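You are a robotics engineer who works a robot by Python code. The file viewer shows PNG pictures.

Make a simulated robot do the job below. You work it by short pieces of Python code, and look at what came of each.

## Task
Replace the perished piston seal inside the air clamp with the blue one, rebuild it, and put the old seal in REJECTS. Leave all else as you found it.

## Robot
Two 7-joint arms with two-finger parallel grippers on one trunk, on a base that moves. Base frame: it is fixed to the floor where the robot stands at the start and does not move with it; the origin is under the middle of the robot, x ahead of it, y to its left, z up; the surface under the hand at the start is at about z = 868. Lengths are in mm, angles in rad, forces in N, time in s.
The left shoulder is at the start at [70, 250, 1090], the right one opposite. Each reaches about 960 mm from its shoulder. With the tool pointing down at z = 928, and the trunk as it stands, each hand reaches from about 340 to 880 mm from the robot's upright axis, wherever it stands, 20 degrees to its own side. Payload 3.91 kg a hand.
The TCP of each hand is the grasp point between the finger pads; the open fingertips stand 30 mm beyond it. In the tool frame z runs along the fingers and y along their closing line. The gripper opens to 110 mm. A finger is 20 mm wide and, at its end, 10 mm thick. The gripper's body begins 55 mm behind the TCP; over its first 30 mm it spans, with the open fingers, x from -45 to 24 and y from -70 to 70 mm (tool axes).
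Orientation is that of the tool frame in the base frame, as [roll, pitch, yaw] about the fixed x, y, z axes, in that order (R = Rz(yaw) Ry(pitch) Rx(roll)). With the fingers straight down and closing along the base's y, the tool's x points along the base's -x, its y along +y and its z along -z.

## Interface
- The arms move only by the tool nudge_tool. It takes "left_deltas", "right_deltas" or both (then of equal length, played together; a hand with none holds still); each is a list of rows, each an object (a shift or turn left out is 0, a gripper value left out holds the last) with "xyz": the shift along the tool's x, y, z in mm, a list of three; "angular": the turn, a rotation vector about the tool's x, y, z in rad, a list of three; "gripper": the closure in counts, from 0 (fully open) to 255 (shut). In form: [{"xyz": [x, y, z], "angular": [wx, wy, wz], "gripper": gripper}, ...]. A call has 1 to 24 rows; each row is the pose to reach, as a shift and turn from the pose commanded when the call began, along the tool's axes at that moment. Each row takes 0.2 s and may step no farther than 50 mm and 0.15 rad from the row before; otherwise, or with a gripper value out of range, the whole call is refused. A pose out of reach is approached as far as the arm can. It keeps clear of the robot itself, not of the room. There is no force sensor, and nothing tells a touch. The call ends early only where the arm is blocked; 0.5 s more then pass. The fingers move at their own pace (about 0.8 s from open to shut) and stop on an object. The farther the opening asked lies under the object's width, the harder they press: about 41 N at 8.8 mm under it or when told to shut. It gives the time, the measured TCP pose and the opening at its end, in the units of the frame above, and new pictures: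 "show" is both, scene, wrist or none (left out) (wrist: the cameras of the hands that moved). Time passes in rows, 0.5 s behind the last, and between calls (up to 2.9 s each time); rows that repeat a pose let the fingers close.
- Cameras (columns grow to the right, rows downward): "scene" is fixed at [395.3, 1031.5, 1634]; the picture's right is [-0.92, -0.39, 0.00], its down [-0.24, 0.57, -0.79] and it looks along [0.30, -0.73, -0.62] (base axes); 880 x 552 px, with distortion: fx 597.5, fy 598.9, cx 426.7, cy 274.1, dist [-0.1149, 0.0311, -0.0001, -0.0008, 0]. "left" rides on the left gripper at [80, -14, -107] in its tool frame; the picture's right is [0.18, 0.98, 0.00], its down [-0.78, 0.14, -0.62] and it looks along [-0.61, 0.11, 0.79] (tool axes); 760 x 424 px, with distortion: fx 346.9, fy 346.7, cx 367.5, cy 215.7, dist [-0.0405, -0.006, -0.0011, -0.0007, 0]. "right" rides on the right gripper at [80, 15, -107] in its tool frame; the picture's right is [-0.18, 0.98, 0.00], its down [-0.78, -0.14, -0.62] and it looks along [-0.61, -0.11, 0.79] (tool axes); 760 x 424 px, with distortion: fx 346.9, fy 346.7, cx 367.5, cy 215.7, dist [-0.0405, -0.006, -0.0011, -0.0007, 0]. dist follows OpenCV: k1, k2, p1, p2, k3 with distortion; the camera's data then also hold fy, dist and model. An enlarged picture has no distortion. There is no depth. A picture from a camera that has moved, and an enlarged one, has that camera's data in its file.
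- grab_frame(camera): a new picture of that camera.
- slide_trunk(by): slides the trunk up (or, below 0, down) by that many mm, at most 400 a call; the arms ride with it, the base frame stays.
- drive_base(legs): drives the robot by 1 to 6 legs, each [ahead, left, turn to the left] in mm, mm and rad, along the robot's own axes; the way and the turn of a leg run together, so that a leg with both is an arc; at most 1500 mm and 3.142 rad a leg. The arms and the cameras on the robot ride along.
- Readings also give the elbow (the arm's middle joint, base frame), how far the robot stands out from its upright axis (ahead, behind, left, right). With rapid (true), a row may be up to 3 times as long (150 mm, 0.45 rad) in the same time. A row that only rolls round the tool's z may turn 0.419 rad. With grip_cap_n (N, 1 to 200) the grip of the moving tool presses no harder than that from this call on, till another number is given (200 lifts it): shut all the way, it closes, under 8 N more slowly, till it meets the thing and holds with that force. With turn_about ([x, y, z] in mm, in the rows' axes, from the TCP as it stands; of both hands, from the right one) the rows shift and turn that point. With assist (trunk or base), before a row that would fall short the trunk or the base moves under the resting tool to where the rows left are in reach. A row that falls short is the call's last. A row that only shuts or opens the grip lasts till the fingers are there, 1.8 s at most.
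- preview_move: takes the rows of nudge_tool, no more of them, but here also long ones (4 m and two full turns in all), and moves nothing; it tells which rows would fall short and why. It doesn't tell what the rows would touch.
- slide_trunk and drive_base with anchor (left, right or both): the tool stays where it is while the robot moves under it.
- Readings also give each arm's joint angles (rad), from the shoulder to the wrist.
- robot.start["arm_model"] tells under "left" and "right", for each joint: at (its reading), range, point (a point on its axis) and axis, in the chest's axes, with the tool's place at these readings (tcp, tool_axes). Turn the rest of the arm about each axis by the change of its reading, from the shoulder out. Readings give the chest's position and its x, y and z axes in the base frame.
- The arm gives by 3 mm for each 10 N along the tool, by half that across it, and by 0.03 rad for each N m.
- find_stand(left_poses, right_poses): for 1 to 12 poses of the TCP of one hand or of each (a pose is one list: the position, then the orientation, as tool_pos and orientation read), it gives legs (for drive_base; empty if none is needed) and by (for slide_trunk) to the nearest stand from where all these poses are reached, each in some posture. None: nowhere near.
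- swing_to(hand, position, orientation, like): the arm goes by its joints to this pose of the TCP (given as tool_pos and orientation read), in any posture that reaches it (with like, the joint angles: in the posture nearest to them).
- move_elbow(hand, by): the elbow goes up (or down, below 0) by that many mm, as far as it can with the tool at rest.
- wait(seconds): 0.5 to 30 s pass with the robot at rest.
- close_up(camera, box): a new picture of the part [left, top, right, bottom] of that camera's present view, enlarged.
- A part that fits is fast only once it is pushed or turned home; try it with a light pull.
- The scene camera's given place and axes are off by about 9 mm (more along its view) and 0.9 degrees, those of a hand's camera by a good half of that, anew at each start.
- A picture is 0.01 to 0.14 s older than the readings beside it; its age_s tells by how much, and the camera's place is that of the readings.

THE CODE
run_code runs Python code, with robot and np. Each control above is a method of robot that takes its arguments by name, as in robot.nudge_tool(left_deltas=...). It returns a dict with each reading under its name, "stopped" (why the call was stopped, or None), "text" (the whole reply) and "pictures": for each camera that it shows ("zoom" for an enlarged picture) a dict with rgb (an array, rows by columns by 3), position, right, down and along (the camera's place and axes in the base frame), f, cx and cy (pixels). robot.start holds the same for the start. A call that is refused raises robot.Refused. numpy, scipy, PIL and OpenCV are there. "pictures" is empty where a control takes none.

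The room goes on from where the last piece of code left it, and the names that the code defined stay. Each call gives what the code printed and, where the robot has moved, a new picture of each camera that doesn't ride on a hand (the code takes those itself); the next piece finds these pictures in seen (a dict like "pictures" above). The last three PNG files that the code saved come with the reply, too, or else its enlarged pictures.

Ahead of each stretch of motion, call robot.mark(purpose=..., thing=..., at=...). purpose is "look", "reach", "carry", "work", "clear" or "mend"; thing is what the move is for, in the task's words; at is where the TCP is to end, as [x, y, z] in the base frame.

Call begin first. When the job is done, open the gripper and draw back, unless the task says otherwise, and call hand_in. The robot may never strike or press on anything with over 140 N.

Request:
begin()

```text
The code runs in /workdir/runs/start0.
time_s: 0.0
left_tool_pos: [597.6, 241.3, 1130.5]
left_orientation: [-3.142, 0.0, 3.141]
left_width: 110.1
left_joint angles: [1.778, 0.71, -1.258, 1.576, 1.744, -2.011, 0.929]
left_elbow: [376.5, 498.6, 1161.6]
right_tool_pos: [395.6, -151.9, 1089.0]
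right_orientation: [3.14, -0.002, 3.14]
right_width: 109.9
right_joint angles: [1.62, 0.672, -1.014, 2.203, -1.169, 2.009, -1.51]
right_elbow: [393.3, -487.7, 1118.4]
trunk travel left (down, up): [-525.0, 415.0]
robot x, y, heading: [0.4, 1.4, -0.003]
stands out: [655.0, 290.0, 579.0, 568.0]
chest position: [4.6, 0.5, 1089.9]
chest axes: [[1.0, 0.0, -0.0039], [0.0, 1.0, -0.0002], [0.0039, 0.0002, 1.0]]
at 0 s; pictures: scene
```

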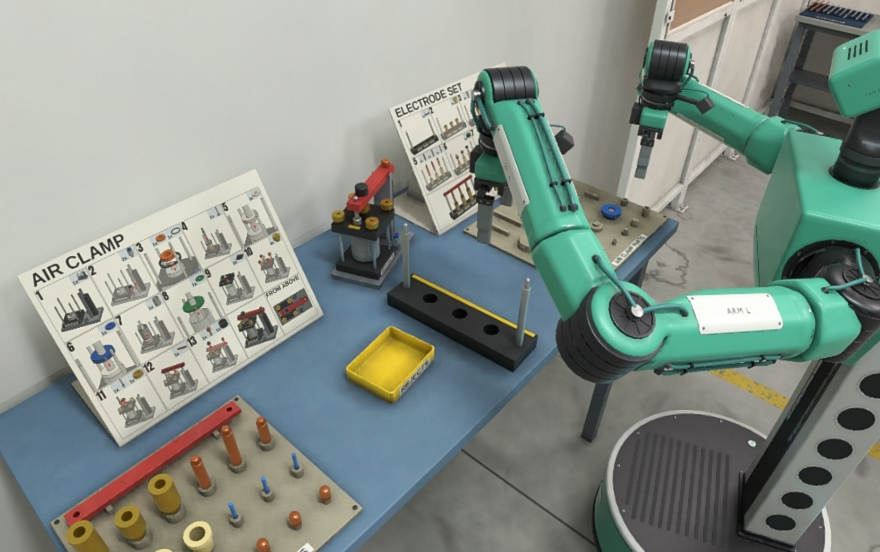

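```python
from PIL import Image
import json
print({k:v for k,v in robot.start.items() if k not in('pictures','text')})
def save(p,name):
    Image.fromarray(np.asarray(p['rgb']).astype(np.uint8)).save(name)
def zoom(cam,box,name):
    r=robot.close_up(camera=cam,box=box)
    p=r['pictures']['zoom']; save(p,name); return p
p=zoom('scene',[10,160,330,450],'a.png'); print(p['rgb'].shape, {k:v for k,v in p.items() if k!='rgb'})
p=zoom('scene',[310,150,450,300],'b.png')
p=zoom('scene',[460,160,690,300],'c.png')
```

```text
{'stopped': None, 'time_s': 0.0, 'left_tool_pos': [597.6, 241.3, 1130.5], 'left_orientation': [-3.142, 0.0, 3.141], 'left_width': 110.1, 'left_joint angles': [1.778, 0.71, -1.258, 1.576, 1.744, -2.011, 0.929], 'left_elbow': [376.5, 498.6, 1161.6], 'right_tool_pos': [395.6, -151.9, 1089.0], 'right_orientation': [3.14, -0.002, 3.14], 'right_width': 109.9, 'right_joint angles': [1.62, 0.672, -1.014, 2.203, -1.169, 2.009, -1.51], 'right_elbow': [393.3, -487.7, 1118.4], 'trunk travel left (down, up)': [-525.0, 415.0], 'robot x, y, heading': [0.4, 1.4, -0.003], 'stands out': [655.0, 290.0, 579.0, 568.0], 'chest position': [4.6, 0.5, 1089.9], 'chest axes': [[1.0, 0.0, -0.0039], [0.0, 1.0, -0.0002], [0.0039, 0.0002, 1.0]], 'arm_model': {'left': {'at': [1.77779, 0.71105, -1.25803, 1.57516, 1.74358, -2.01149, 0.92764], 'range': [[-1.15192, 2.96706], [-0.40143, 2.56563], [-2.56563, 2.56563], [0.03491, 2.51327], [-2.86234, 2.86234], [-2.00713, 2.00713], [-3.00197, 3.00197]], 'point': [[65.7, 174.2, 0.6], [65.7, 249.8, 0.6], [154.6, 328.1, 19.7], [372.9, 496.4, 72.8], [451.7, 423.7, 126.9], [587.4, 241.6, 235.1], [587.8, 241.6, 180.1]], 'axis': [[0.0, -1.0, -0.0002], [-0.2095, -0.0002, 0.9778], [-0.7409, -0.6526, -0.1588], [0.3956, -0.2329, -0.8884], [-0.5395, 0.7239,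 -0.43], [-0.8002, -0.5997, -0.0056], [-0.0068, -0.0003, 1.0]], 'slides': [False, False, False, False, False, False, False], 'tcp': [588.7, 241.6, 45.1], 'tool_axes': [[-1.0, 0.0, -0.0068], [0.0, 1.0, 0.0003], [0.0068, 0.0003, -1.0]]}, 'right': {'at': [1.61949, 0.6716, -1.01456, 2.20208, -1.1685, 2.00905, -1.50971], 'range': [[-1.15192, 2.96706], [-0.40143, 2.56563], [-2.56563, 2.56563], [0.03491, 2.51327], [-2.86234, 2.86234], [-2.00713, 2.00713], [-3.00197, 3.00197]], 'point': [[65.7, -174.6, 0.6], [65.7, -250.2, 0.5], [159.5, -324.9, 5.5], [388.4, -485.8, 28.1], [400.1, -381.0, 85.5], [385.5, -153.6, 192.2], [385.9, -153.6, 137.2]], 'axis': [[0.0, -1.0, -0.0002], [0.0526, 0.0002, -0.9986], [0.7818, -0.6222, 0.0411], [-0.3728, -0.4135, 0.8307], [-0.0579, 0.9038, 0.4239], [-0.9981, -0.0607, -0.0068], [0.0068, 0.0, -1.0]], 'slides': [False, False, False, False, False, False, False], 'tcp': [386.8, -153.6, 2.2], 'tool_axes': [[-1.0, 0.0003, -0.0068], [0.0003, 1.0, 0.0], [0.0068, 0.0, -1.0]]}}}
(548, 880, 3) {'position': array([ 395.3, 1031.5, 1634. ]), 'right': array([-0.9228, -0.3853,  0.    ]), 'down': array([-0.2373,  0.5683, -0.7879]), 'along': array([ 0.3035, -0.727 , -0.6158]), 'f': 1066.6, 'cx': 886.4, 'cy': 215.0, 'age_s': 0.088}
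at 0 s; pictures: a.png, b.png, c.png
```

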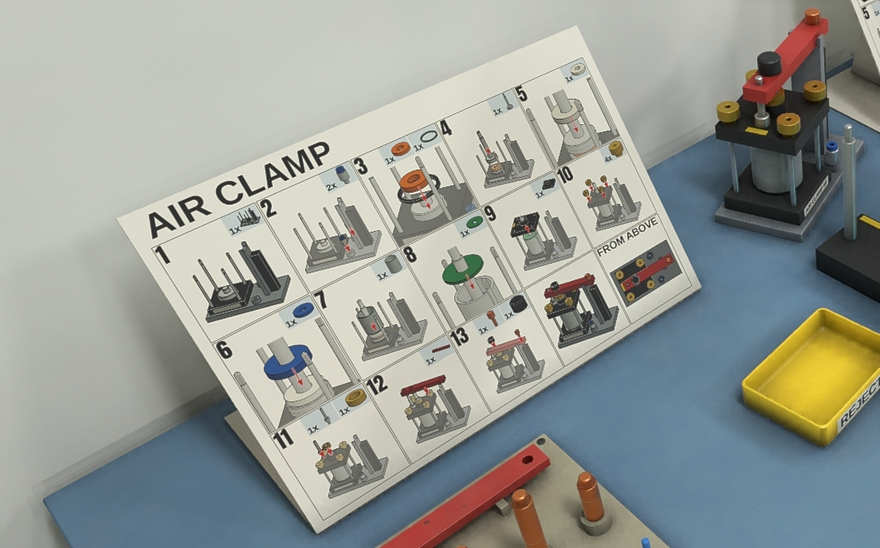

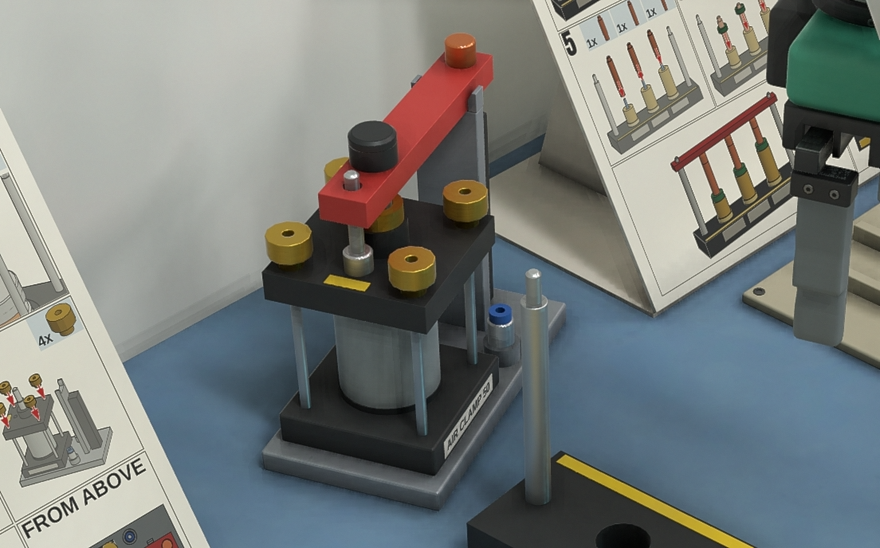

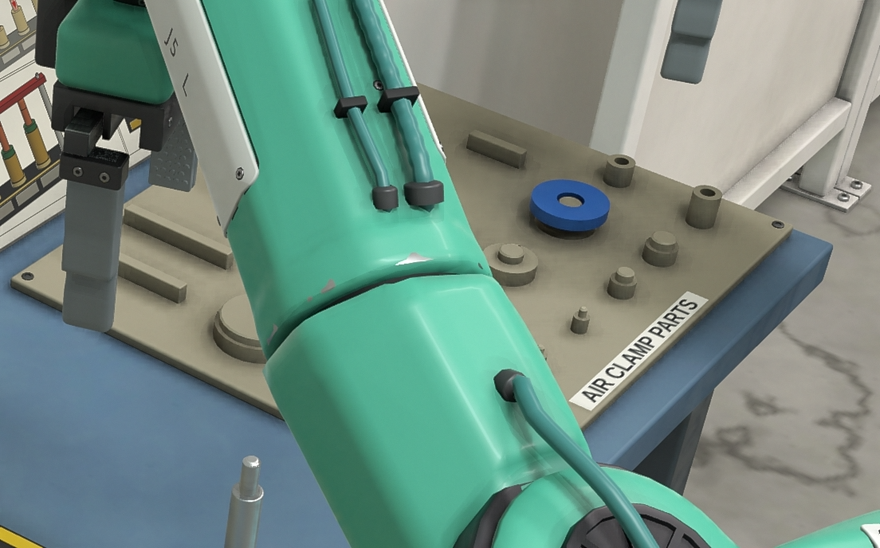

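```python
p=zoom('scene',[20,235,170,340],'a.png')
p=zoom('scene',[140,190,290,290],'b.png')
p=zoom('scene',[55,305,205,405],'c.png')
```

```text
at 0 s; pictures: a.png, b.png, c.png
```

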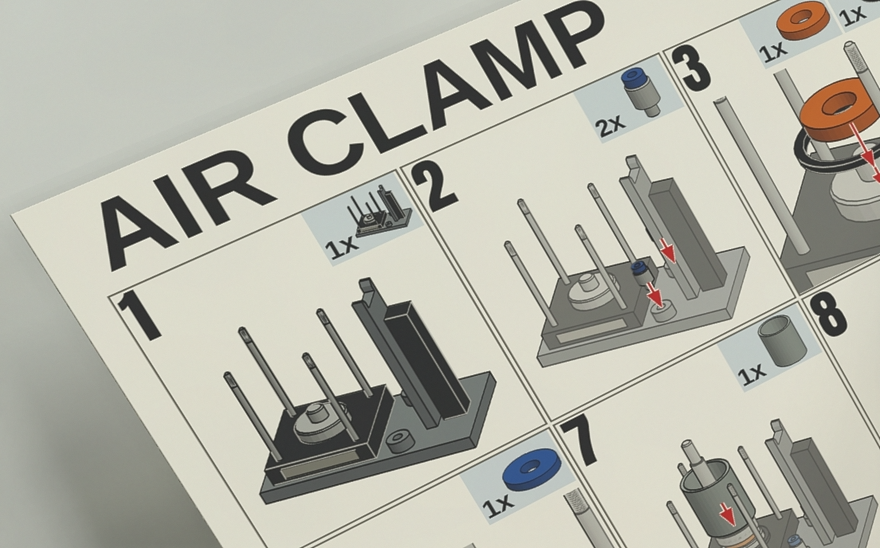

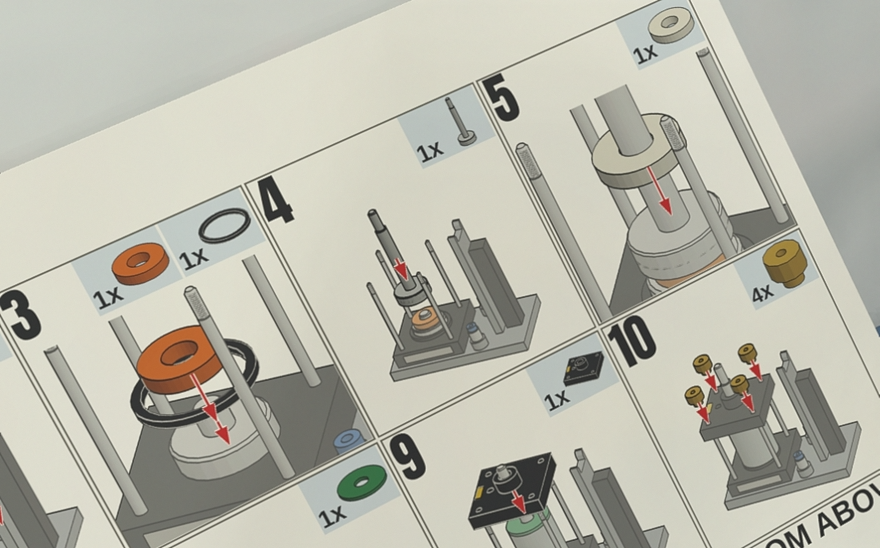

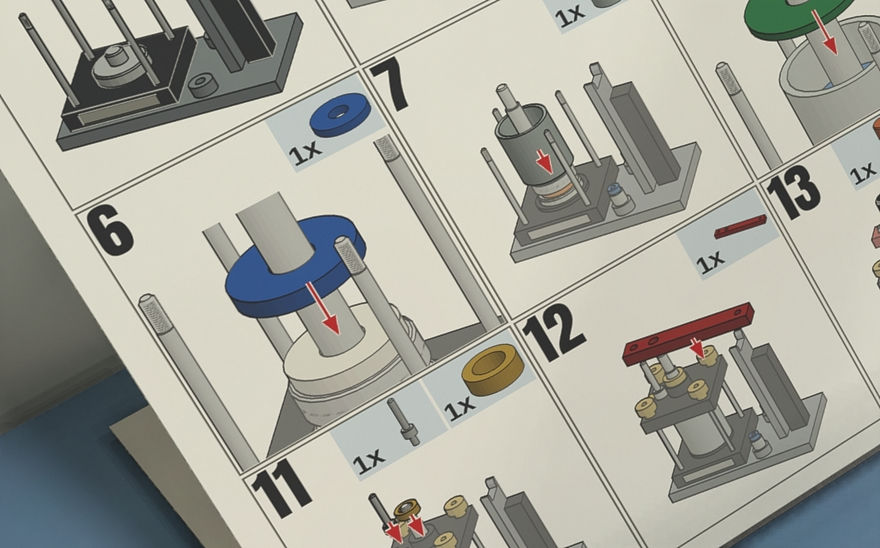

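```python
p=zoom('scene',[170,240,320,340],'a.png')
p=zoom('scene',[90,340,240,440],'b.png')
p=zoom('scene',[190,280,330,375],'c.png')
```

```text
at 0 s; pictures: a.png, b.png, c.png
```

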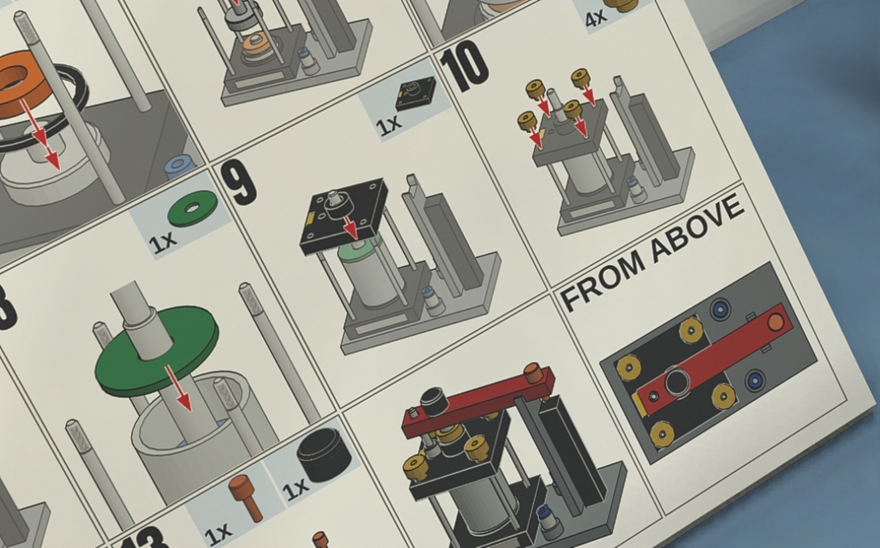

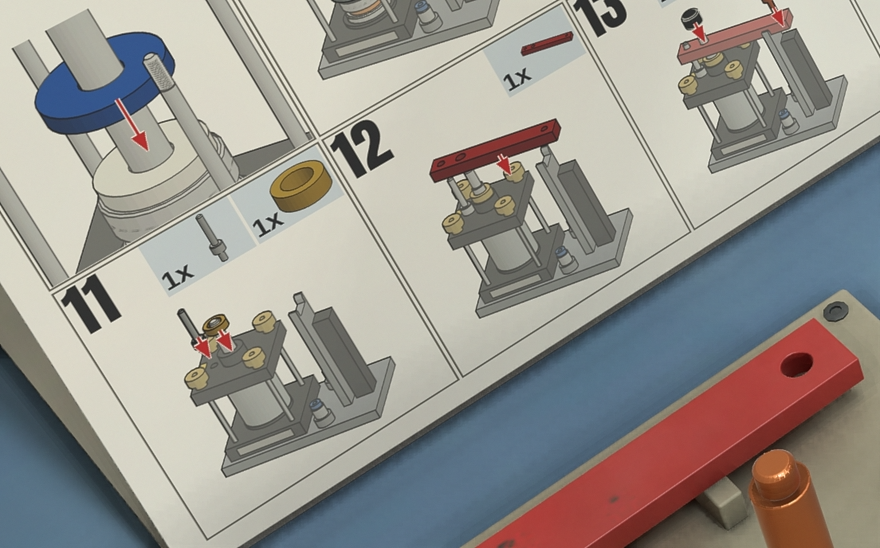

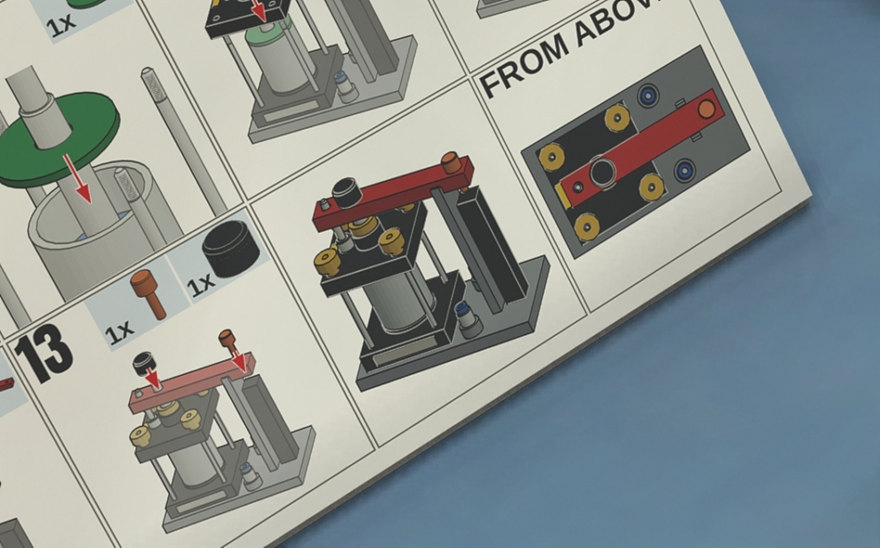

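```python
for c in ('left','right'):
    r=robot.grab_frame(camera=c); p=r['pictures'][c]; save(p,c+'.png'); print({k:v for k,v in p.items() if k!='rgb'})
```

```text
{'position': array([ 517.1,  226.3, 1237.9]), 'right': array([-1.793e-01,  9.838e-01, -8.000e-04]), 'down': array([0.7765, 0.142 , 0.6139]), 'along': array([ 0.6041,  0.1095, -0.7894]), 'f': 346.9, 'cx': 367.5, 'cy': 215.7, 'fy': 346.7, 'dist': array([-0.0405, -0.006 , -0.0011, -0.0007,  0.    ]), 'model': 'radial', 'age_s': 0.024}
{'position': array([ 314.7, -138.4, 1196.5]), 'right': array([ 0.1776,  0.9841, -0.0023]), 'down': array([ 0.7759, -0.1386,  0.6154]), 'along': array([ 0.6053, -0.1111, -0.7882]), 'f': 346.9, 'cx': 367.5, 'cy': 215.7, 'fy': 346.7, 'dist': array([-0.0405, -0.006 , -0.0011, -0.0007,  0.    ]), 'model': 'radial', 'age_s': 0.027}
at 0 s; pictures: left.png, right.png
```

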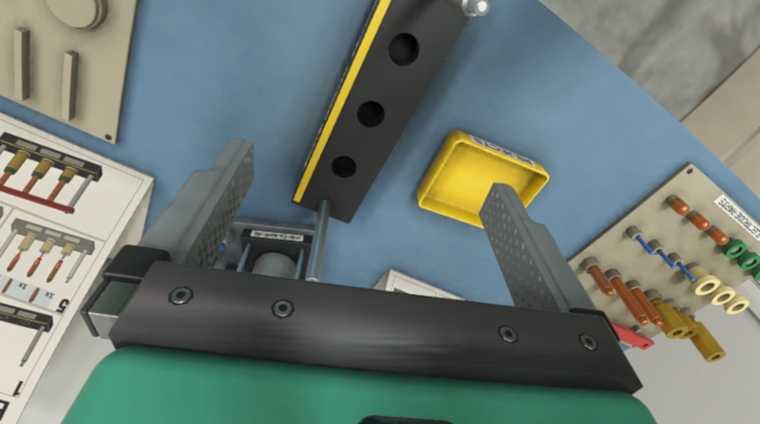

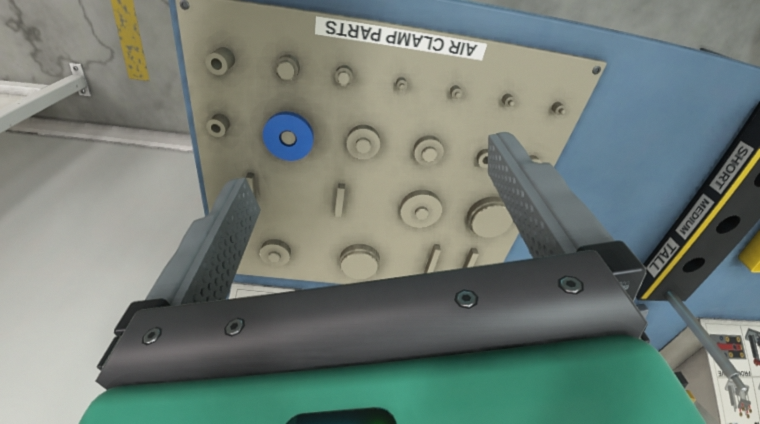

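```python
def zoomr(cam,box,name):
    r=robot.close_up(camera=cam,box=box)
    p=r['pictures']['zoom']; Image.fromarray(np.asarray(p['rgb']).astype(np.uint8)).save(name); return p
zr1=zoomr('right',[170,0,420,290],'a.png')
zr2=zoomr('right',[370,20,620,290],'b.png')
zl1=zoomr('left',[200,180,380,300],'c.png')
print(zr1['rgb'].shape)
```

```text
(422, 760, 3)
at 0 s; pictures: a.png, b.png, c.png
```

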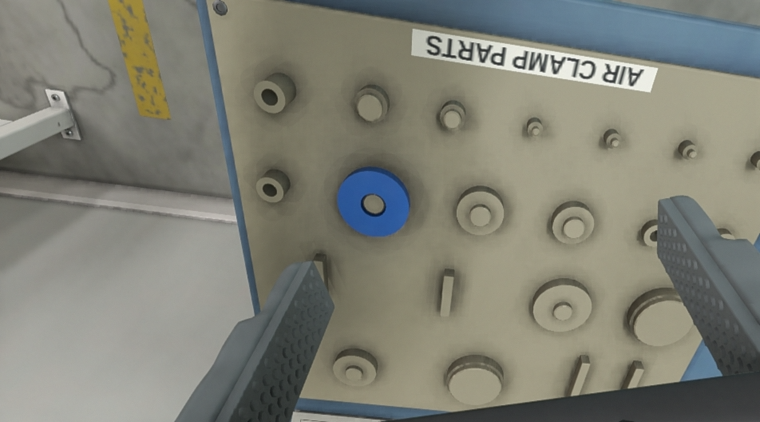

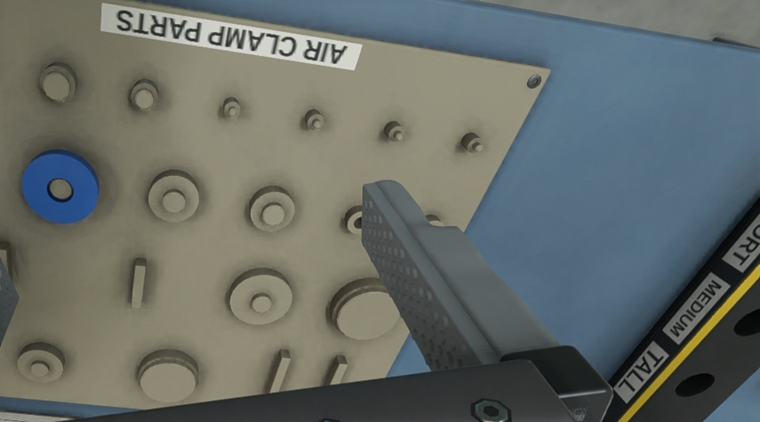

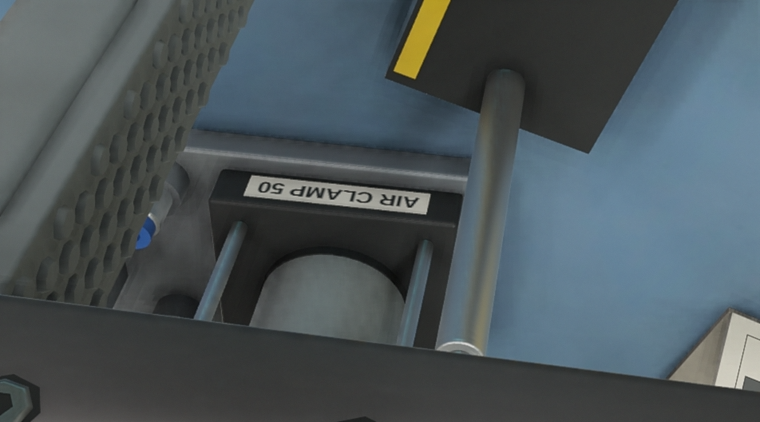

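```python
import cv2
from scipy.spatial.transform import Rotation as Rot
np.set_printoptions(precision=1,suppress=True,linewidth=160)
def ray(p,uv):
    uv=np.array(uv,float)
    fx=p['f']; fy=p.get('fy',fx)
    if 'dist' in p and p['dist'] is not None:
        K=np.array([[fx,0,p['cx']],[0,fy,p['cy']],[0,0,1]])
        n=cv2.undistortPoints(uv.reshape(1,1,2),K,np.array(p['dist'],float)).ravel()
    else: n=np.array([(uv[0]-p['cx'])/fx,(uv[1]-p['cy'])/fy])
    d=np.array(p['right'])*n[0]+np.array(p['down'])*n[1]+np.array(p['along'])
    return np.array(p['position'],float),d/np.linalg.norm(d)
def onz(p,uv,z):
    o,d=ray(p,uv); return o+d*(z-o[2])/d[2]
def proj(p,X):
    X=np.atleast_2d(np.array(X,float))-np.array(p['position'])
    c=np.stack([X@np.array(p['right']),X@np.array(p['down']),X@np.array(p['along'])],1)
    x=c[:,0]/c[:,2]; y=c[:,1]/c[:,2]
    if 'dist' in p and p['dist'] is not None:
        k1,k2,p1,p2,k3=p['dist']; r2=x*x+y*y; s=1+k1*r2+k2*r2**2+k3*r2**3
        x,y=x*s+2*p1*x*y+p2*(r2+2*x*x), y*s+p1*(r2+2*y*y)+2*p2*x*y
    return np.stack([x*p['f']+p['cx'],y*p.get('fy',p['f'])+p['cy']],1).squeeze()
def tri(obs):
    A=np.zeros((3,3));b=np.zeros(3)
    for p,uv in obs:
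        o,d=ray(p,uv); M=np.eye(3)-np.outer(d,d); A+=M; b+=M@o
    X=np.linalg.solve(A,b)
    return X,[float(np.linalg.norm(np.cross(X-ray(p,uv)[0],ray(p,uv)[1]))) for p,uv in obs]
S0=robot.grab_frame(camera='scene')['pictures']['scene']
L0=robot.grab_frame(camera='left')['pictures']['left']
R0=robot.grab_frame(camera='right')['pictures']['right']
zc=zoom('scene',[310,150,450,300],'b.png')
for n,uv in dict(base_fl=(264,470),base_f=(438,509),base_r=(566,318)).items(): print(n,onz(zc,uv,868))
for n,uv in dict(tray1=(347,381),tray2=(392,404),tray3=(433,367),blk1=(388,305),blk2=(514,372),blk3=(537,348),tabcorner=(679,222),tabedge=(340,552),plate1=(464,231),plate2=(667,217),sign1=(121,447),sign2=(324,316),sign3=(438,236)).items(): print(n,onz(S0,uv,868))
for n,uv in dict(blue=(288,137),pl1=(174,0),pl2=(607,62),pl3=(215,272),n1=(402,86),n2=(456,94),n3=(508,102),n4=(558,110),).items(): print(n,onz(R0,uv,885))
print(onz(S0,(611,209),890))
print('post',tri([(zc,(534,272)),(zl1,(460,352))]))
print(onz(zl1,(225,172),890),onz(zl1,(462,198),890))
```

```text
base_fl [948.8 216.8 868. ]
base_f [842.3 210.1 868. ]
base_r [851.6  11.2 868. ]
tray1 [784.4 451.5 868. ]
tray2 [692.5 466.9 868. ]
tray3 [661.7 364.8 868. ]
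blk1 [804.9 246.6 868. ]
blk2 [527.7 322.2 868. ]
blk3 [505.5 250.  868. ]
tabcorner [ 291.6 -293.4  868. ]
tabedge [648.5 723.4 868. ]
plate1 [755.6 -53.7 868. ]
plate2 [ 321.  -304.7  868. ]
sign1 [1044.8  715.3  868. ]
sign2 [904.4 323.1 868. ]
sign3 [803.1 -11.9 868. ]
blue [ 444.9 -241.1  885. ]
pl1 [ 316.2 -293.5  885. ]
pl2 [424.4  52.  885. ]
pl3 [ 611.5 -397.3  885. ]
n1 [ 415.9 -126.3  885. ]
n2 [431.3 -79.3 885. ]
n3 [446.7 -32.3 885. ]
n4 [462.2  14.9 885. ]
[ 453.3 -248.2  890. ]
post (array([ 770.3,  216.9, 1034.5]), [11.984615729952512, 11.984615729952425])
[834.6 119.8 890. ] [831.6 209.  890. ]
at 0 s; pictures: b.png
```

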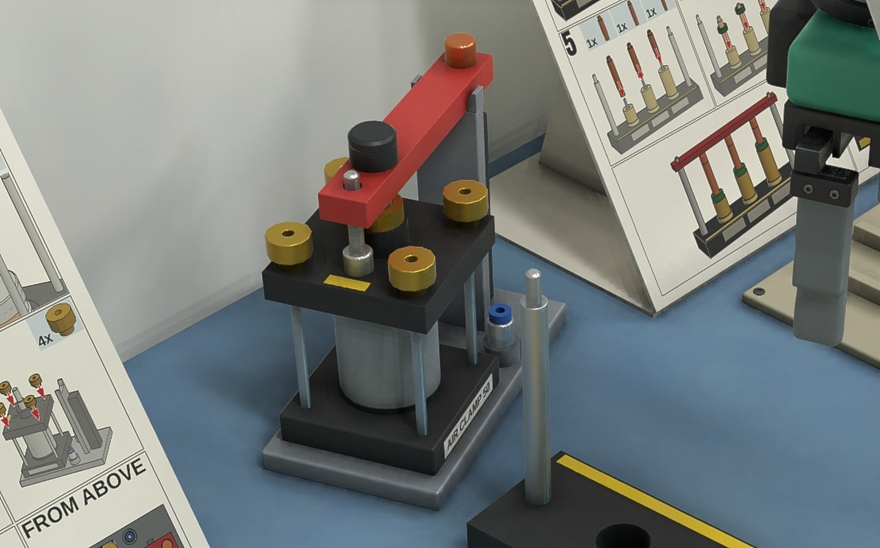

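```python
zt=zoom('scene',[310,152,430,232],'a.png')
zb=zoom('scene',[310,215,430,295],'b.png')
print(zt['f'],zb['f'])
zp=zoom('scene',[225,270,325,340],'c.png')
```

```text
4051.5 4083.3
at 0 s; pictures: a.png, b.png, c.png
```

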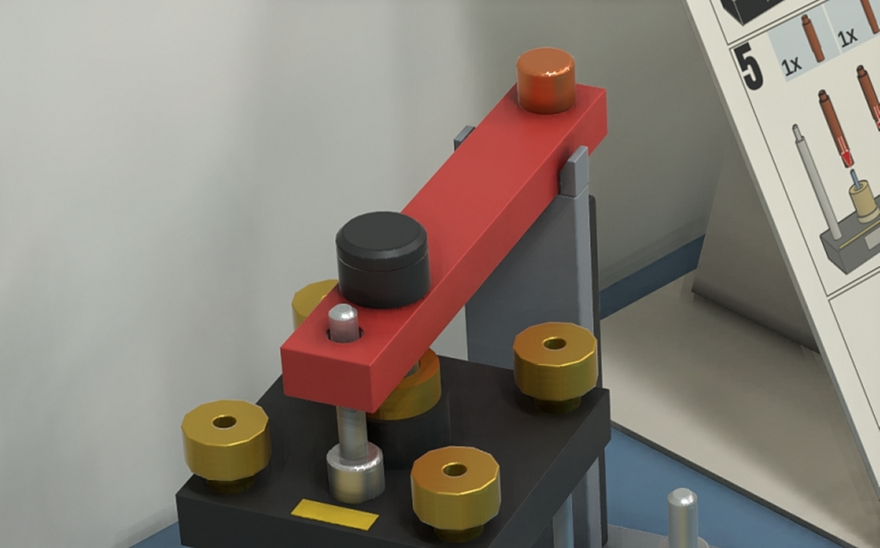

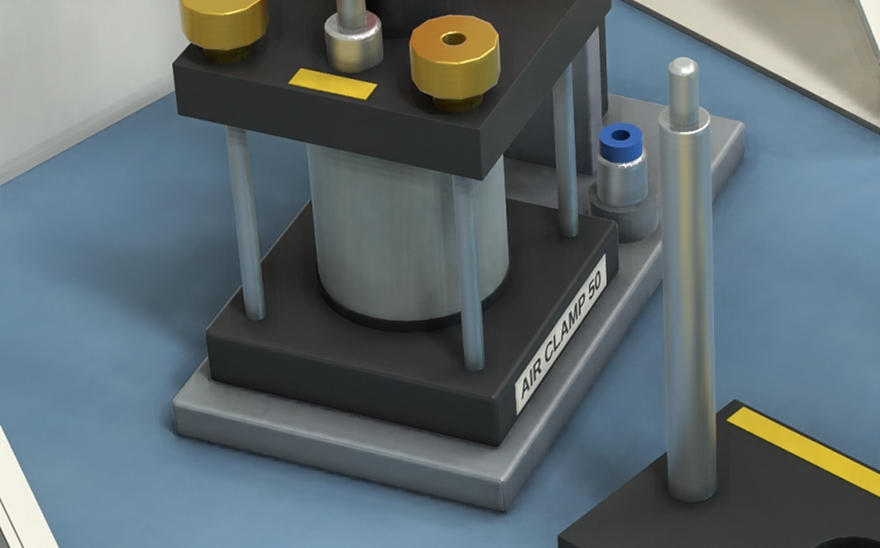

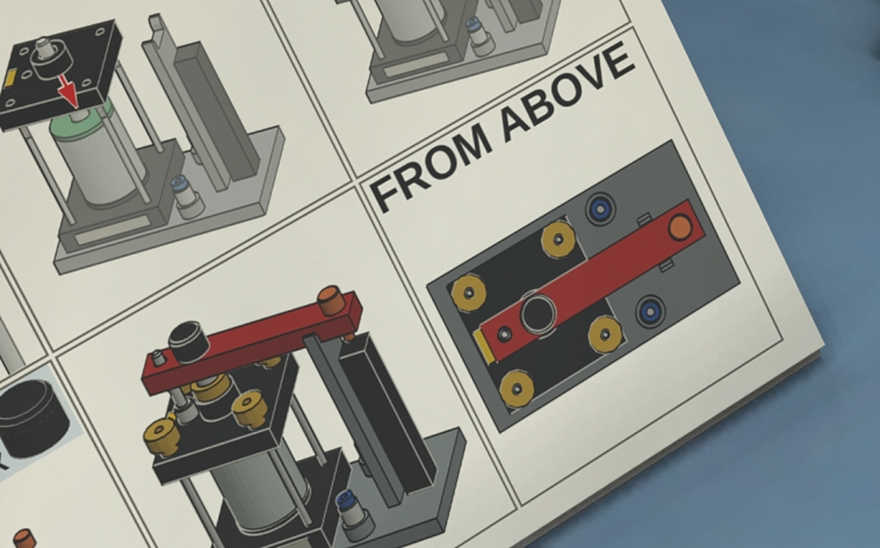

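```python
from scipy.optimize import least_squares
# clamp frame: a = toward +y world (guide pin side), b = toward +x world ; origin on cylinder axis
names=['cx','cy','th','bw','ba0','ba1','bz','kw','kz','hz0','hz1','t','nz','gz','ga','knz','pa','pz','aw','aa0','aa1','az0','az1']
x0=dict(cx=893,cy=160,th=0,bw=53,ba0=52,ba1=-140,bz=12,kw=46,kz=30,hz0=100,hz1=120,t=34,nz=140,gz=180,ga=28,knz=190,pa=-120,pz=190,aw=13,aa0=40,aa1=-135,az0=150,az1=168)
def pts(q):
    P=[]
    def add(p,uv,b,a,z): P.append((p,uv,(b,a,z)))
    add(zb,(174,433),q['bw'],q['ba0'],0);add(zb,(174,402),q['bw'],q['ba0'],q['bz'])
    add(zb,(505,511),-q['bw'],q['ba0'],0);add(zb,(504,480),-q['bw'],q['ba0'],q['bz'])
    add(zb,(745,153),-q['bw'],q['ba1'],0);add(zb,(744,122),-q['bw'],q['ba1'],q['bz'])
    k=q['kw']
    add(zb,(206,331),k,k,q['kz']);add(zb,(209,379),k,k,q['bz']);add(zb,(497,399),-k,k,q['kz']);add(zb,(499,447),-k,k,q['bz']);add(zb,(618,223),-k,-k,q['kz']);add(zb,(618,268),-k,-k,q['bz'])
    add(zb,(173,63),k,k,q['hz1']);add(zb,(177,114),k,k,q['hz0']);add(zb,(480,127),-k,k,q['hz1']);add(zb,(482,180),-k,k,q['hz0']);add(zt,(610,390),-k,-k,q['hz1']);add(zt,(610,441),-k,-k,q['hz0'])
    t=q['t']
    add(zb,(255,315),t,t,q['kz']);add(zb,(474,365),-t,t,q['kz']);add(zb,(568,232),-t,-t,q['kz'])
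    add(zt,(225,421),t,t,q['nz']);add(zt,(455,470),-t,t,q['nz']);add(zt,(555,343),-t,-t,q['nz'])
    add(zt,(343,311),0,q['ga'],q['gz']);add(zt,(381,235),0,0,q['knz']);add(zt,(546,61),0,q['pa'],q['pz'])
    w=q['aw']
    add(zt,(281,346),w,q['aa0'],q['az1']);add(zt,(371,364),-w,q['aa0'],q['az1']);add(zt,(607,90),-w,q['aa1'],q['az1'])
    add(zt,(285,394),w,q['aa0'],q['az0']);add(zt,(373,413),-w,q['aa0'],q['az0']);add(zt,(607,133),-w,q['aa1'],q['az0'])
    return P
def toW(q,b,a,z):
    c,s=np.cos(q['th']),np.sin(q['th']); return np.array([q['cx']+c*b-s*a,q['cy']+s*b+c*a,868+z])
def res(x):
    q=dict(zip(names,x)); return np.concatenate([proj(p,toW(q,*X))-np.array(uv) for p,uv,X in pts(q)])
s=least_squares(res,[x0[n] for n in names]); q=dict(zip(names,s.x)); print({k:round(v,3 if k=='th' else 1) for k,v in q.items()}, np.std(s.fun))
def width(p,uv1,uv2,X):
    d=(np.array(X)-p['position'])@p['along']; return np.linalg.norm(np.array(uv1)-np.array(uv2))*d/p['f']
print('knob',width(zt,(336,245),(428,245),toW(q,0,0,180)),'pin',width(zt,(517,70),(576,70),toW(q,0,q['pa'],180)),'nut',width(zt,(411,485),(501,485),toW(q,-34,34,140)),'barrel',width(zb,(314,240),(508,220),toW(q,0,0,50)),'rod',width(zb,(243,300),(264,300),toW(q,34,34,40)),'guide',width(zt,(337,420),(366,420),toW(q,0,28,140)),width(zt,(327,465),(384,465),toW(q,0,28,130)))
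```

```text
{'cx': np.float64(898.7), 'cy': np.float64(153.1), 'th': np.float64(0.048), 'bw': np.float64(54.2), 'ba0': np.float64(60.3), 'ba1': np.float64(-137.7), 'bz': np.float64(12.4), 'kw': np.float64(47.5), 'kz': np.float64(31.3), 'hz0': np.float64(108.8), 'hz1': np.float64(126.5), 't': np.float64(35.8), 'nz': np.float64(146.5), 'gz': np.float64(185.0), 'ga': np.float64(26.3), 'knz': np.float64(195.0), 'pa': np.float64(-118.7), 'pz': np.float64(191.9), 'aw': np.float64(13.7), 'aa0': np.float64(39.1), 'aa1': np.float64(-132.5), 'az0': np.float64(162.5), 'az1': np.float64(177.9)} 1.1580266217208472
knob 26.16379690377992 pin 18.058969838628656 nut 25.38002043802795 barrel 58.85552284432541 rod 6.2864794295193835 guide 8.275155870987787 16.351597600245974
at 0 s; pictures: none, as the robot has not moved
```

```python
AM=robot.start['arm_model']
def fk(side,qj):
    m=AM[side]; R=np.eye(3); t=np.zeros(3); P=[];A=[]
    for i in range(7):
        p=np.array(m['point'][i]); a=np.array(m['axis'][i]); a=a/np.linalg.norm(a)
        P.append(R@p+t); A.append(R@a)
        Ri=Rot.from_rotvec(a*(qj[i]-m['at'][i])).as_matrix()
        t=R@(p-Ri@p)+t; R=R@Ri
    return R@np.array(m['tcp'])+t, R@np.array(m['tool_axes']).T, np.array(P), np.array(A)
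def Rdown(yaw,tilt=0):
    return Rot.from_euler('xyz',[np.pi,0,yaw]).as_matrix()@Rot.from_rotvec([0,tilt,0]).as_matrix()
def ik(side,pos,R,q0,chest,h=0,n=60):
    Rc=Rot.from_euler('z',h).as_matrix(); pos=Rc.T@(np.array(pos)-chest); R=Rc.T@R
    qj=np.array(q0,float); rg=np.array(AM[side]['range']); mid=rg.mean(1); half=(rg[:,1]-rg[:,0])/2
    for it in range(n):
        p,Rr,P,A=fk(side,qj)
        e=np.r_[(pos-p)/400,Rot.from_matrix(R@Rr.T).as_rotvec()]
        J=np.vstack([np.cross(A,p-P).T/400,A.T]); Ji=J.T@np.linalg.inv(J@J.T+1e-4*np.eye(6))
        if np.linalg.norm(e)>0.25: e*=0.25/np.linalg.norm(e)
        g=-((qj-mid)/half)**5*0.15
        qj=np.clip(qj+Ji@e+(np.eye(7)-Ji@J)@g,rg[:,0],rg[:,1])
    p,Rr,P,A=fk(side,qj)
    return qj,np.linalg.norm(pos-p),Rc@P[3]+chest
def segdist(a,b,c,d):
    s=np.linspace(0,1,60)[:,None]; A=a+(b-a)*s; B=c+(d-c)*s
    return np.linalg.norm(A[:,None]-B[None],axis=2).min()
print('leg',onz(S0,(588,440),0),'fence',onz(S0,(680,208),0))
nests=dict(pin=(220,62),bush=(288,68),knob=(344,77),n1=(402,86),n4=(558,110),guide=(217,127),blue=(288,137),arm=(296,192),green=(421,211),barrel=(359,263),head=(452,260),piston=(274,255))
NP={k:onz(R0,v,892) for k,v in nests.items()}
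for k,v in NP.items(): print(k,v)
for base,T in [((190,400),250),((190,400),320),((200,440),280)]:
    chest=np.array([base[0]+4.6,base[1],1090+T]); print('---',base,T)
    _,_,P,_=fk('left',AM['left']['at']); P=P+chest
    cam=np.array(S0['position'])
    for tz in(900,1000,1100):
        tg=np.array([895,155,tz]); print('LOS',[round(segdist(cam,tg,P[i],P[j])) for i,j in((1,3),(3,5))],round(segdist(cam,tg,P[5],P[5]-[0,0,220])),end=' ')
    print()
    q0=AM['right']['at']
    for nm,pos,yaw in [('hi',(895,155,1150),1.62),('pin',(900,35,1070),1.62),('seal',(895,155,960),1.62),('tray',(720,410,930),1.62)]+[(k,NP[k]+[0,0,30],1.25) for k in('n4','n1','pin','arm','barrel','head')]:
        qj,e,el=ik('right',pos,Rdown(yaw),q0,chest); q0=qj
        print(nm,np.round(qj,2).tolist(),round(e,1),el)
```

```text
leg [ 362.  -280.2    0. ] fence [  178.  -1940.7     0. ]
pin [ 366.2 -273.9  892. ]
bush [ 381.6 -219.1  892. ]
knob [ 397.4 -174.4  892. ]
n1 [ 413.6 -126.6  892. ]
n4 [458.9  11.4 892. ]
guide [ 420.1 -301.4  892. ]
blue [ 442.  -238.8  892. ]
arm [ 503.9 -250.2  892. ]
green [ 552.5 -122.1  892. ]
barrel [ 620.4 -205.1  892. ]
head [635.7 -90.4 892. ]
piston [ 588.7 -305.2  892. ]
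--- (190, 400) 250
LOS [64, 92] 167 LOS [85, 96] 150 LOS [108, 101] 143 
hi [1.64, 0.62, -1.7, 1.31, -1.49, 1.5, -0.93] 0.0 [ 597.6  -64.8 1363.7]
pin [1.49, 0.76, -1.65, 1.22, -1.58, 1.42, -1.16] 0.0 [ 563.6 -110.4 1314.9]
seal [1.31, 0.55, -1.64, 1.18, -1.7, 1.3, -0.97] 0.0 [ 599.3  -43.9 1251.4]
tray [1.27, 0.26, -1.77, 1.57, -1.86, 1.3, -0.24] 0.0 [ 633.9   64.9 1223.8]
n4 [0.61, 1.52, -1.47, 2.36, -2.28, 1.04, -0.22] 0.0 [ 284.5 -248.8 1309.9]
n1 [0.35, 1.82, -1.38, 2.19, -2.08, 0.63, -0.59] 0.0 [ 236.2 -242.8 1415.8]
pin [0.09, 1.93, -1.35, 1.86, -1.31, 0.31, -1.45] 0.0 [ 252.8 -231.7 1462.2]
arm [0.03, 1.76, -0.91, 1.76, -1.51, 0.68, -1.18] 0.0 [ 270.7 -246.2 1399.9]
barrel [0.25, 1.43, -0.73, 1.64, -1.75, 1.11, -1.07] 0.0 [ 291.9 -244.6 1278.7]
head [0.5, 1.33, -0.96, 1.83, -1.91, 1.21, -0.76] 0.0 [ 323.3 -235.  1249. ]
--- (190, 400) 320
LOS [9, 83] 202 LOS [27, 85] 178 LOS [46, 89] 156 
hi [1.51, 0.61, -1.67, 1.29, -1.58, 1.44, -0.93] 0.0 [ 599.2  -62.6 1389.7]
pin [1.36, 0.73, -1.62, 1.16, -1.64, 1.34, -1.18] 0.0 [ 565.9 -100.7 1345.4]
seal [1.2, 0.5, -1.62, 1.05, -1.75, 1.22, -1.02] 0.0 [ 597.4  -23.  1280.7]
tray [1.15, 0.23, -1.77, 1.45, -1.96, 1.24, -0.29] 0.0 [ 618.1   76.8 1246. ]
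n4 [0.46, 1.4, -1.44, 2.2, -2.39, 0.97, -0.19] 0.0 [ 302.2 -241.  1333.4]
n1 [0.22, 1.66, -1.34, 2.05, -2.22, 0.59, -0.49] 0.0 [ 261.4 -250.4 1426.3]
pin [-0.03, 1.76, -1.27, 1.73, -1.44, 0.27, -1.33] 0.0 [ 268.  -246.5 1468.2]
arm [0.06, 1.59, -0.96, 1.64, -1.63, 0.68, -1.16] 0.0 [ 272.4 -250.4 1401.3]
barrel [0.36, 1.33, -0.94, 1.52, -1.8, 1.01, -1.09] 0.0 [ 310.5 -235.3 1312.8]
head [0.54, 1.25, -1.13, 1.71, -1.96, 1.08, -0.77] 0.0 [ 341.3 -224.3 1292.8]
--- (200, 440) 280
LOS [59, 119] 195 LOS [78, 123] 180 LOS [98, 127] 172 
hi [1.58, 0.7, -1.68, 1.35, -1.54, 1.48, -0.97] 0.0 [ 589.5  -52.1 1373.1]
pin [1.42, 0.81, -1.62, 1.2, -1.61, 1.39, -1.22] 0.0 [ 556.7  -86.9 1327.8]
seal [1.25, 0.61, -1.62, 1.17, -1.72, 1.26, -1.03] 0.0 [ 591.9  -24.3 1265.3]
tray [1.21, 0.35, -1.77, 1.62, -1.94, 1.28, -0.26] 0.0 [ 626.5   69.5 1232.5]
n4 [0.52, 1.56, -1.46, 2.26, -2.29, 0.9, -0.3] 0.0 [ 283.5 -210.  1351.8]
n1 [0.26, 1.79, -1.37, 2.05, -2.03, 0.52, -0.69] 0.0 [ 256.1 -204.7 1438.2]
pin [0.11, 1.85, -1.4, 1.7, -1.06, 0.32, -1.73] 0.0 [ 263.4 -200.5 1460.3]
arm [-0.0, 1.7, -0.93, 1.62, -1.42, 0.64, -1.35] 0.0 [ 282.2 -209.  1406. ]
barrel [0.24, 1.42, -0.77, 1.51, -1.71, 1.04, -1.19] 0.0 [ 302.1 -203.4 1301.7]
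head [0.42, 1.35, -0.95, 1.74, -1.89, 1.11, -0.86] 0.0 [ 323.6 -196.9 1280.9]
at 0 s; pictures: none, as the robot has not moved
```

```python
import pickle,time
SZ={'scene':(880,552),'left':(760,424),'right':(760,424)}
F0={'scene':597.5,'left':346.9,'right':346.9}
def mosaic(cam,box,z=4):
    W,H=SZ[cam]; tw,th=W/z,H/z
    l,t,r,b=box
    nx=max(1,int(np.ceil((r-l-tw)/(tw*0.88)))+1); ny=max(1,int(np.ceil((b-t-th)/(th*0.88)))+1)
    xs=np.linspace(l,r-tw,nx) if nx>1 else [np.clip((l+r-tw)/2,0,W-tw)]
    ys=np.linspace(t,b-th,ny) if ny>1 else [np.clip((t+b-th)/2,0,H-th)]
    T=[robot.close_up(camera=cam,box=[int(x),int(y),int(x+tw),int(y+th)])['pictures']['zoom'] for y in ys for x in xs]
    if len(T)==1:
        p=dict(T[0]); p['rgb']=np.asarray(p['rgb']).astype(np.uint8); p['cam']=cam; return p
    f=F0[cam]*z
    ex=np.array([[(0-p['cx'])/p['f'],(0-p['cy'])/p['f'],(p['rgb'].shape[1]-1-p['cx'])/p['f'],(p['rgb'].shape[0]-1-p['cy'])/p['f']] for p in T])
    cx=-ex[:,0].min()*f; cy=-ex[:,1].min()*f; w=int(ex[:,2].max()*f+cx); h=int(ex[:,3].max()*f+cy)
    acc=np.zeros((h,w,3),np.float32); ww=np.zeros((h,w),np.float32)
    for p in T:
        s=f/p['f']; M=np.array([[s,0,cx-s*p['cx']],[0,s,cy-s*p['cy']]])
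        hh,wd=p['rgb'].shape[:2]
        wt=np.minimum.outer(np.minimum(np.arange(hh),np.arange(hh)[::-1]),np.minimum(np.arange(wd),np.arange(wd)[::-1])).astype(np.float32).clip(0,20)
        wt=cv2.warpAffine(wt,M,(w,h)); acc+=cv2.warpAffine(np.asarray(p['rgb']).astype(np.float32),M,(w,h),flags=cv2.INTER_CUBIC)*wt[...,None]; ww+=wt
    p={k:T[0][k] for k in('position','right','down','along')}
    p.update(rgb=(acc/np.maximum(ww,1e-6)[...,None]).clip(0,255).astype(np.uint8),f=f,cx=cx,cy=cy,cam=cam); return p
def crop(p,box,name=None,s=1,gain=1):
    l,t,r,b=[int(v) for v in box]; l=max(l,0);t=max(t,0)
    im=np.asarray(p['rgb']).astype(np.uint8)[t:b,l:r]; q=dict(p)
    if s!=1: im=cv2.resize(im,None,fx=s,fy=s,interpolation=cv2.INTER_CUBIC if s>1 else cv2.INTER_AREA)
    q.update(rgb=im,f=p['f']*s,cx=(p['cx']-l+.5)*s-.5,cy=(p['cy']-t+.5)*s-.5)
    if 'fy' in p: q['fy']=p['fy']*s
    if name: Image.fromarray((255*(im/255.)**(1/gain)).astype(np.uint8)).save(name)
    return q
V={}
t0=time.time()
V['r0']=mosaic('right',[0,0,760,424],4); print(V['r0']['rgb'].shape,time.time()-t0)
V['s0']=mosaic('scene',[300,20,700,420],5); print(V['s0']['rgb'].shape,time.time()-t0)
V['r0']['tcp']=(robot.start['right_tool_pos'],robot.start['right_orientation'])
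a=crop(V['r0'],[700,0,1700,1200],'a.png'); b=crop(V['r0'],[1550,100,2550,1200],'b.png')
```

```text
(1915, 3399, 3) 36.02368140220642
(2075, 2101, 3) 58.25430727005005
at 0 s; pictures: a.png, b.png
```

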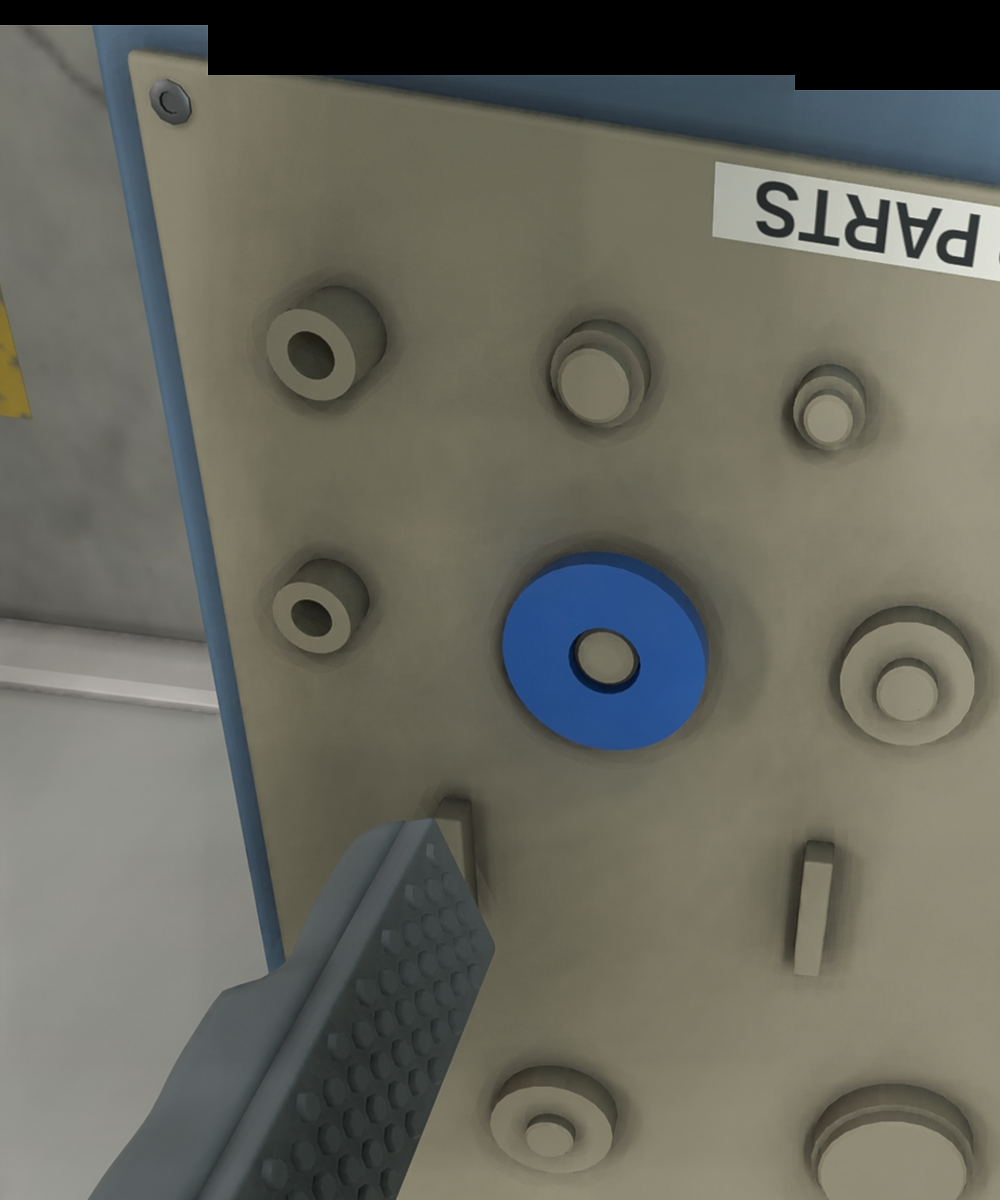

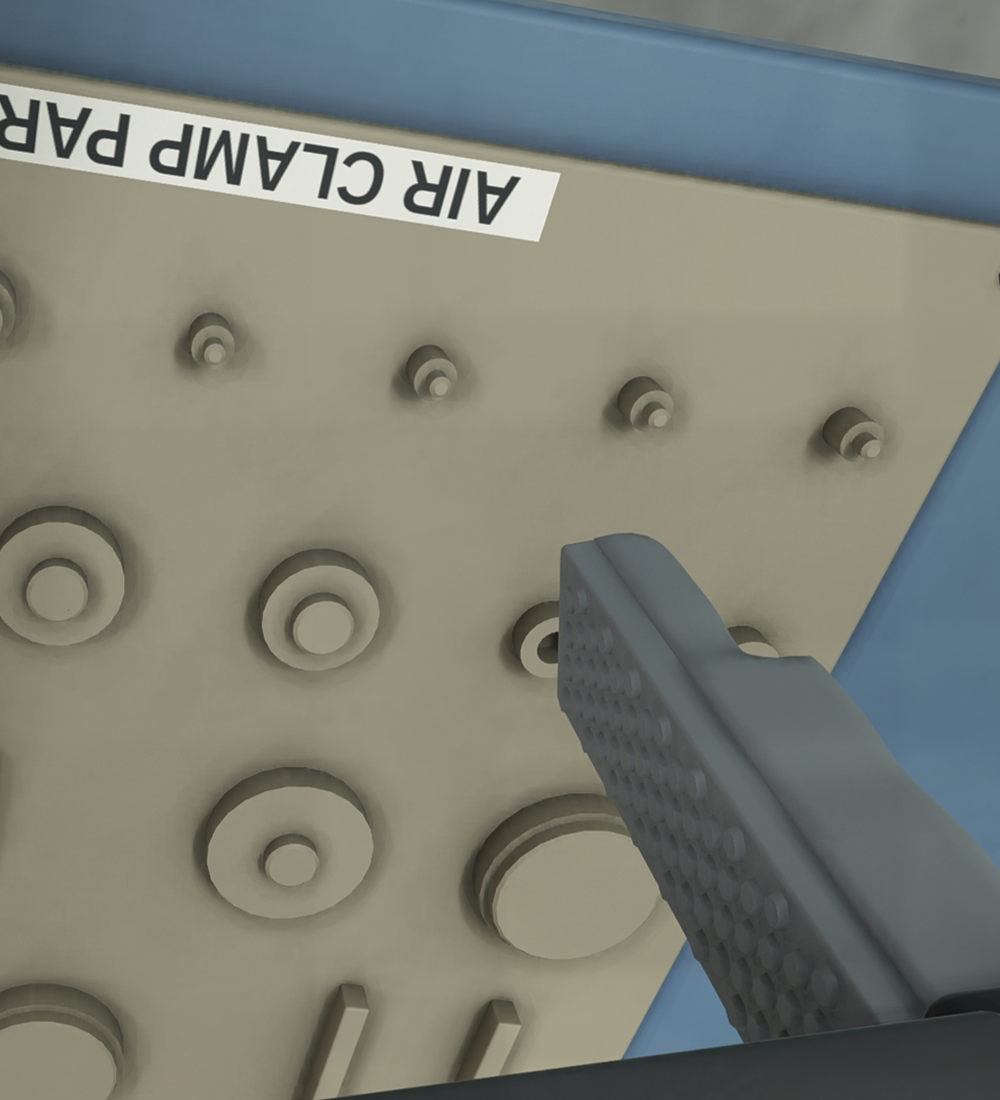

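```python
robot.mark(purpose='reach',thing='air clamp',at=[395,-152,1289])
r=robot.slide_trunk(by=200); print(r['text'])
last=r
V['r1']=mosaic('right',[230,20,560,260],5); V['r1']['tcp']=(r['right_tool_pos'],r['right_orientation'])
crop(V['r1'],[0,0,3000,3000],'a.png',s=0.7); print(V['r1']['rgb'].shape)
```

```text
time_s: 3.1
left_tool_pos: [597.8, 241.0, 1327.1]
left_orientation: [-3.142, -0.002, 3.141]
left_width: 110.1
left_joint angles: [1.773, 0.71, -1.253, 1.578, 1.742, -2.014, 0.93]
left_elbow: [378.8, 498.5, 1361.0]
right_tool_pos: [397.5, -152.7, 1287.3]
right_orientation: [3.14, -0.003, 3.14]
right_width: 109.9
right_joint angles: [1.616, 0.67, -1.012, 2.203, -1.169, 2.011, -1.508]
right_elbow: [393.6, -484.4, 1316.8]
trunk travel left (down, up): [-725.0, 215.0]
robot x, y, heading: [0.4, 1.4, -0.003]
stands out: [656.0, 290.0, 579.0, 567.0]
chest position: [4.5, 0.1, 1290.0]
chest axes: [[1.0, 0.0, -0.0043], [0.0, 1.0, -0.0002], [0.0043, 0.0002, 1.0]]
(1232, 1706, 3)
at 3 s; pictures: scene, a.png
```

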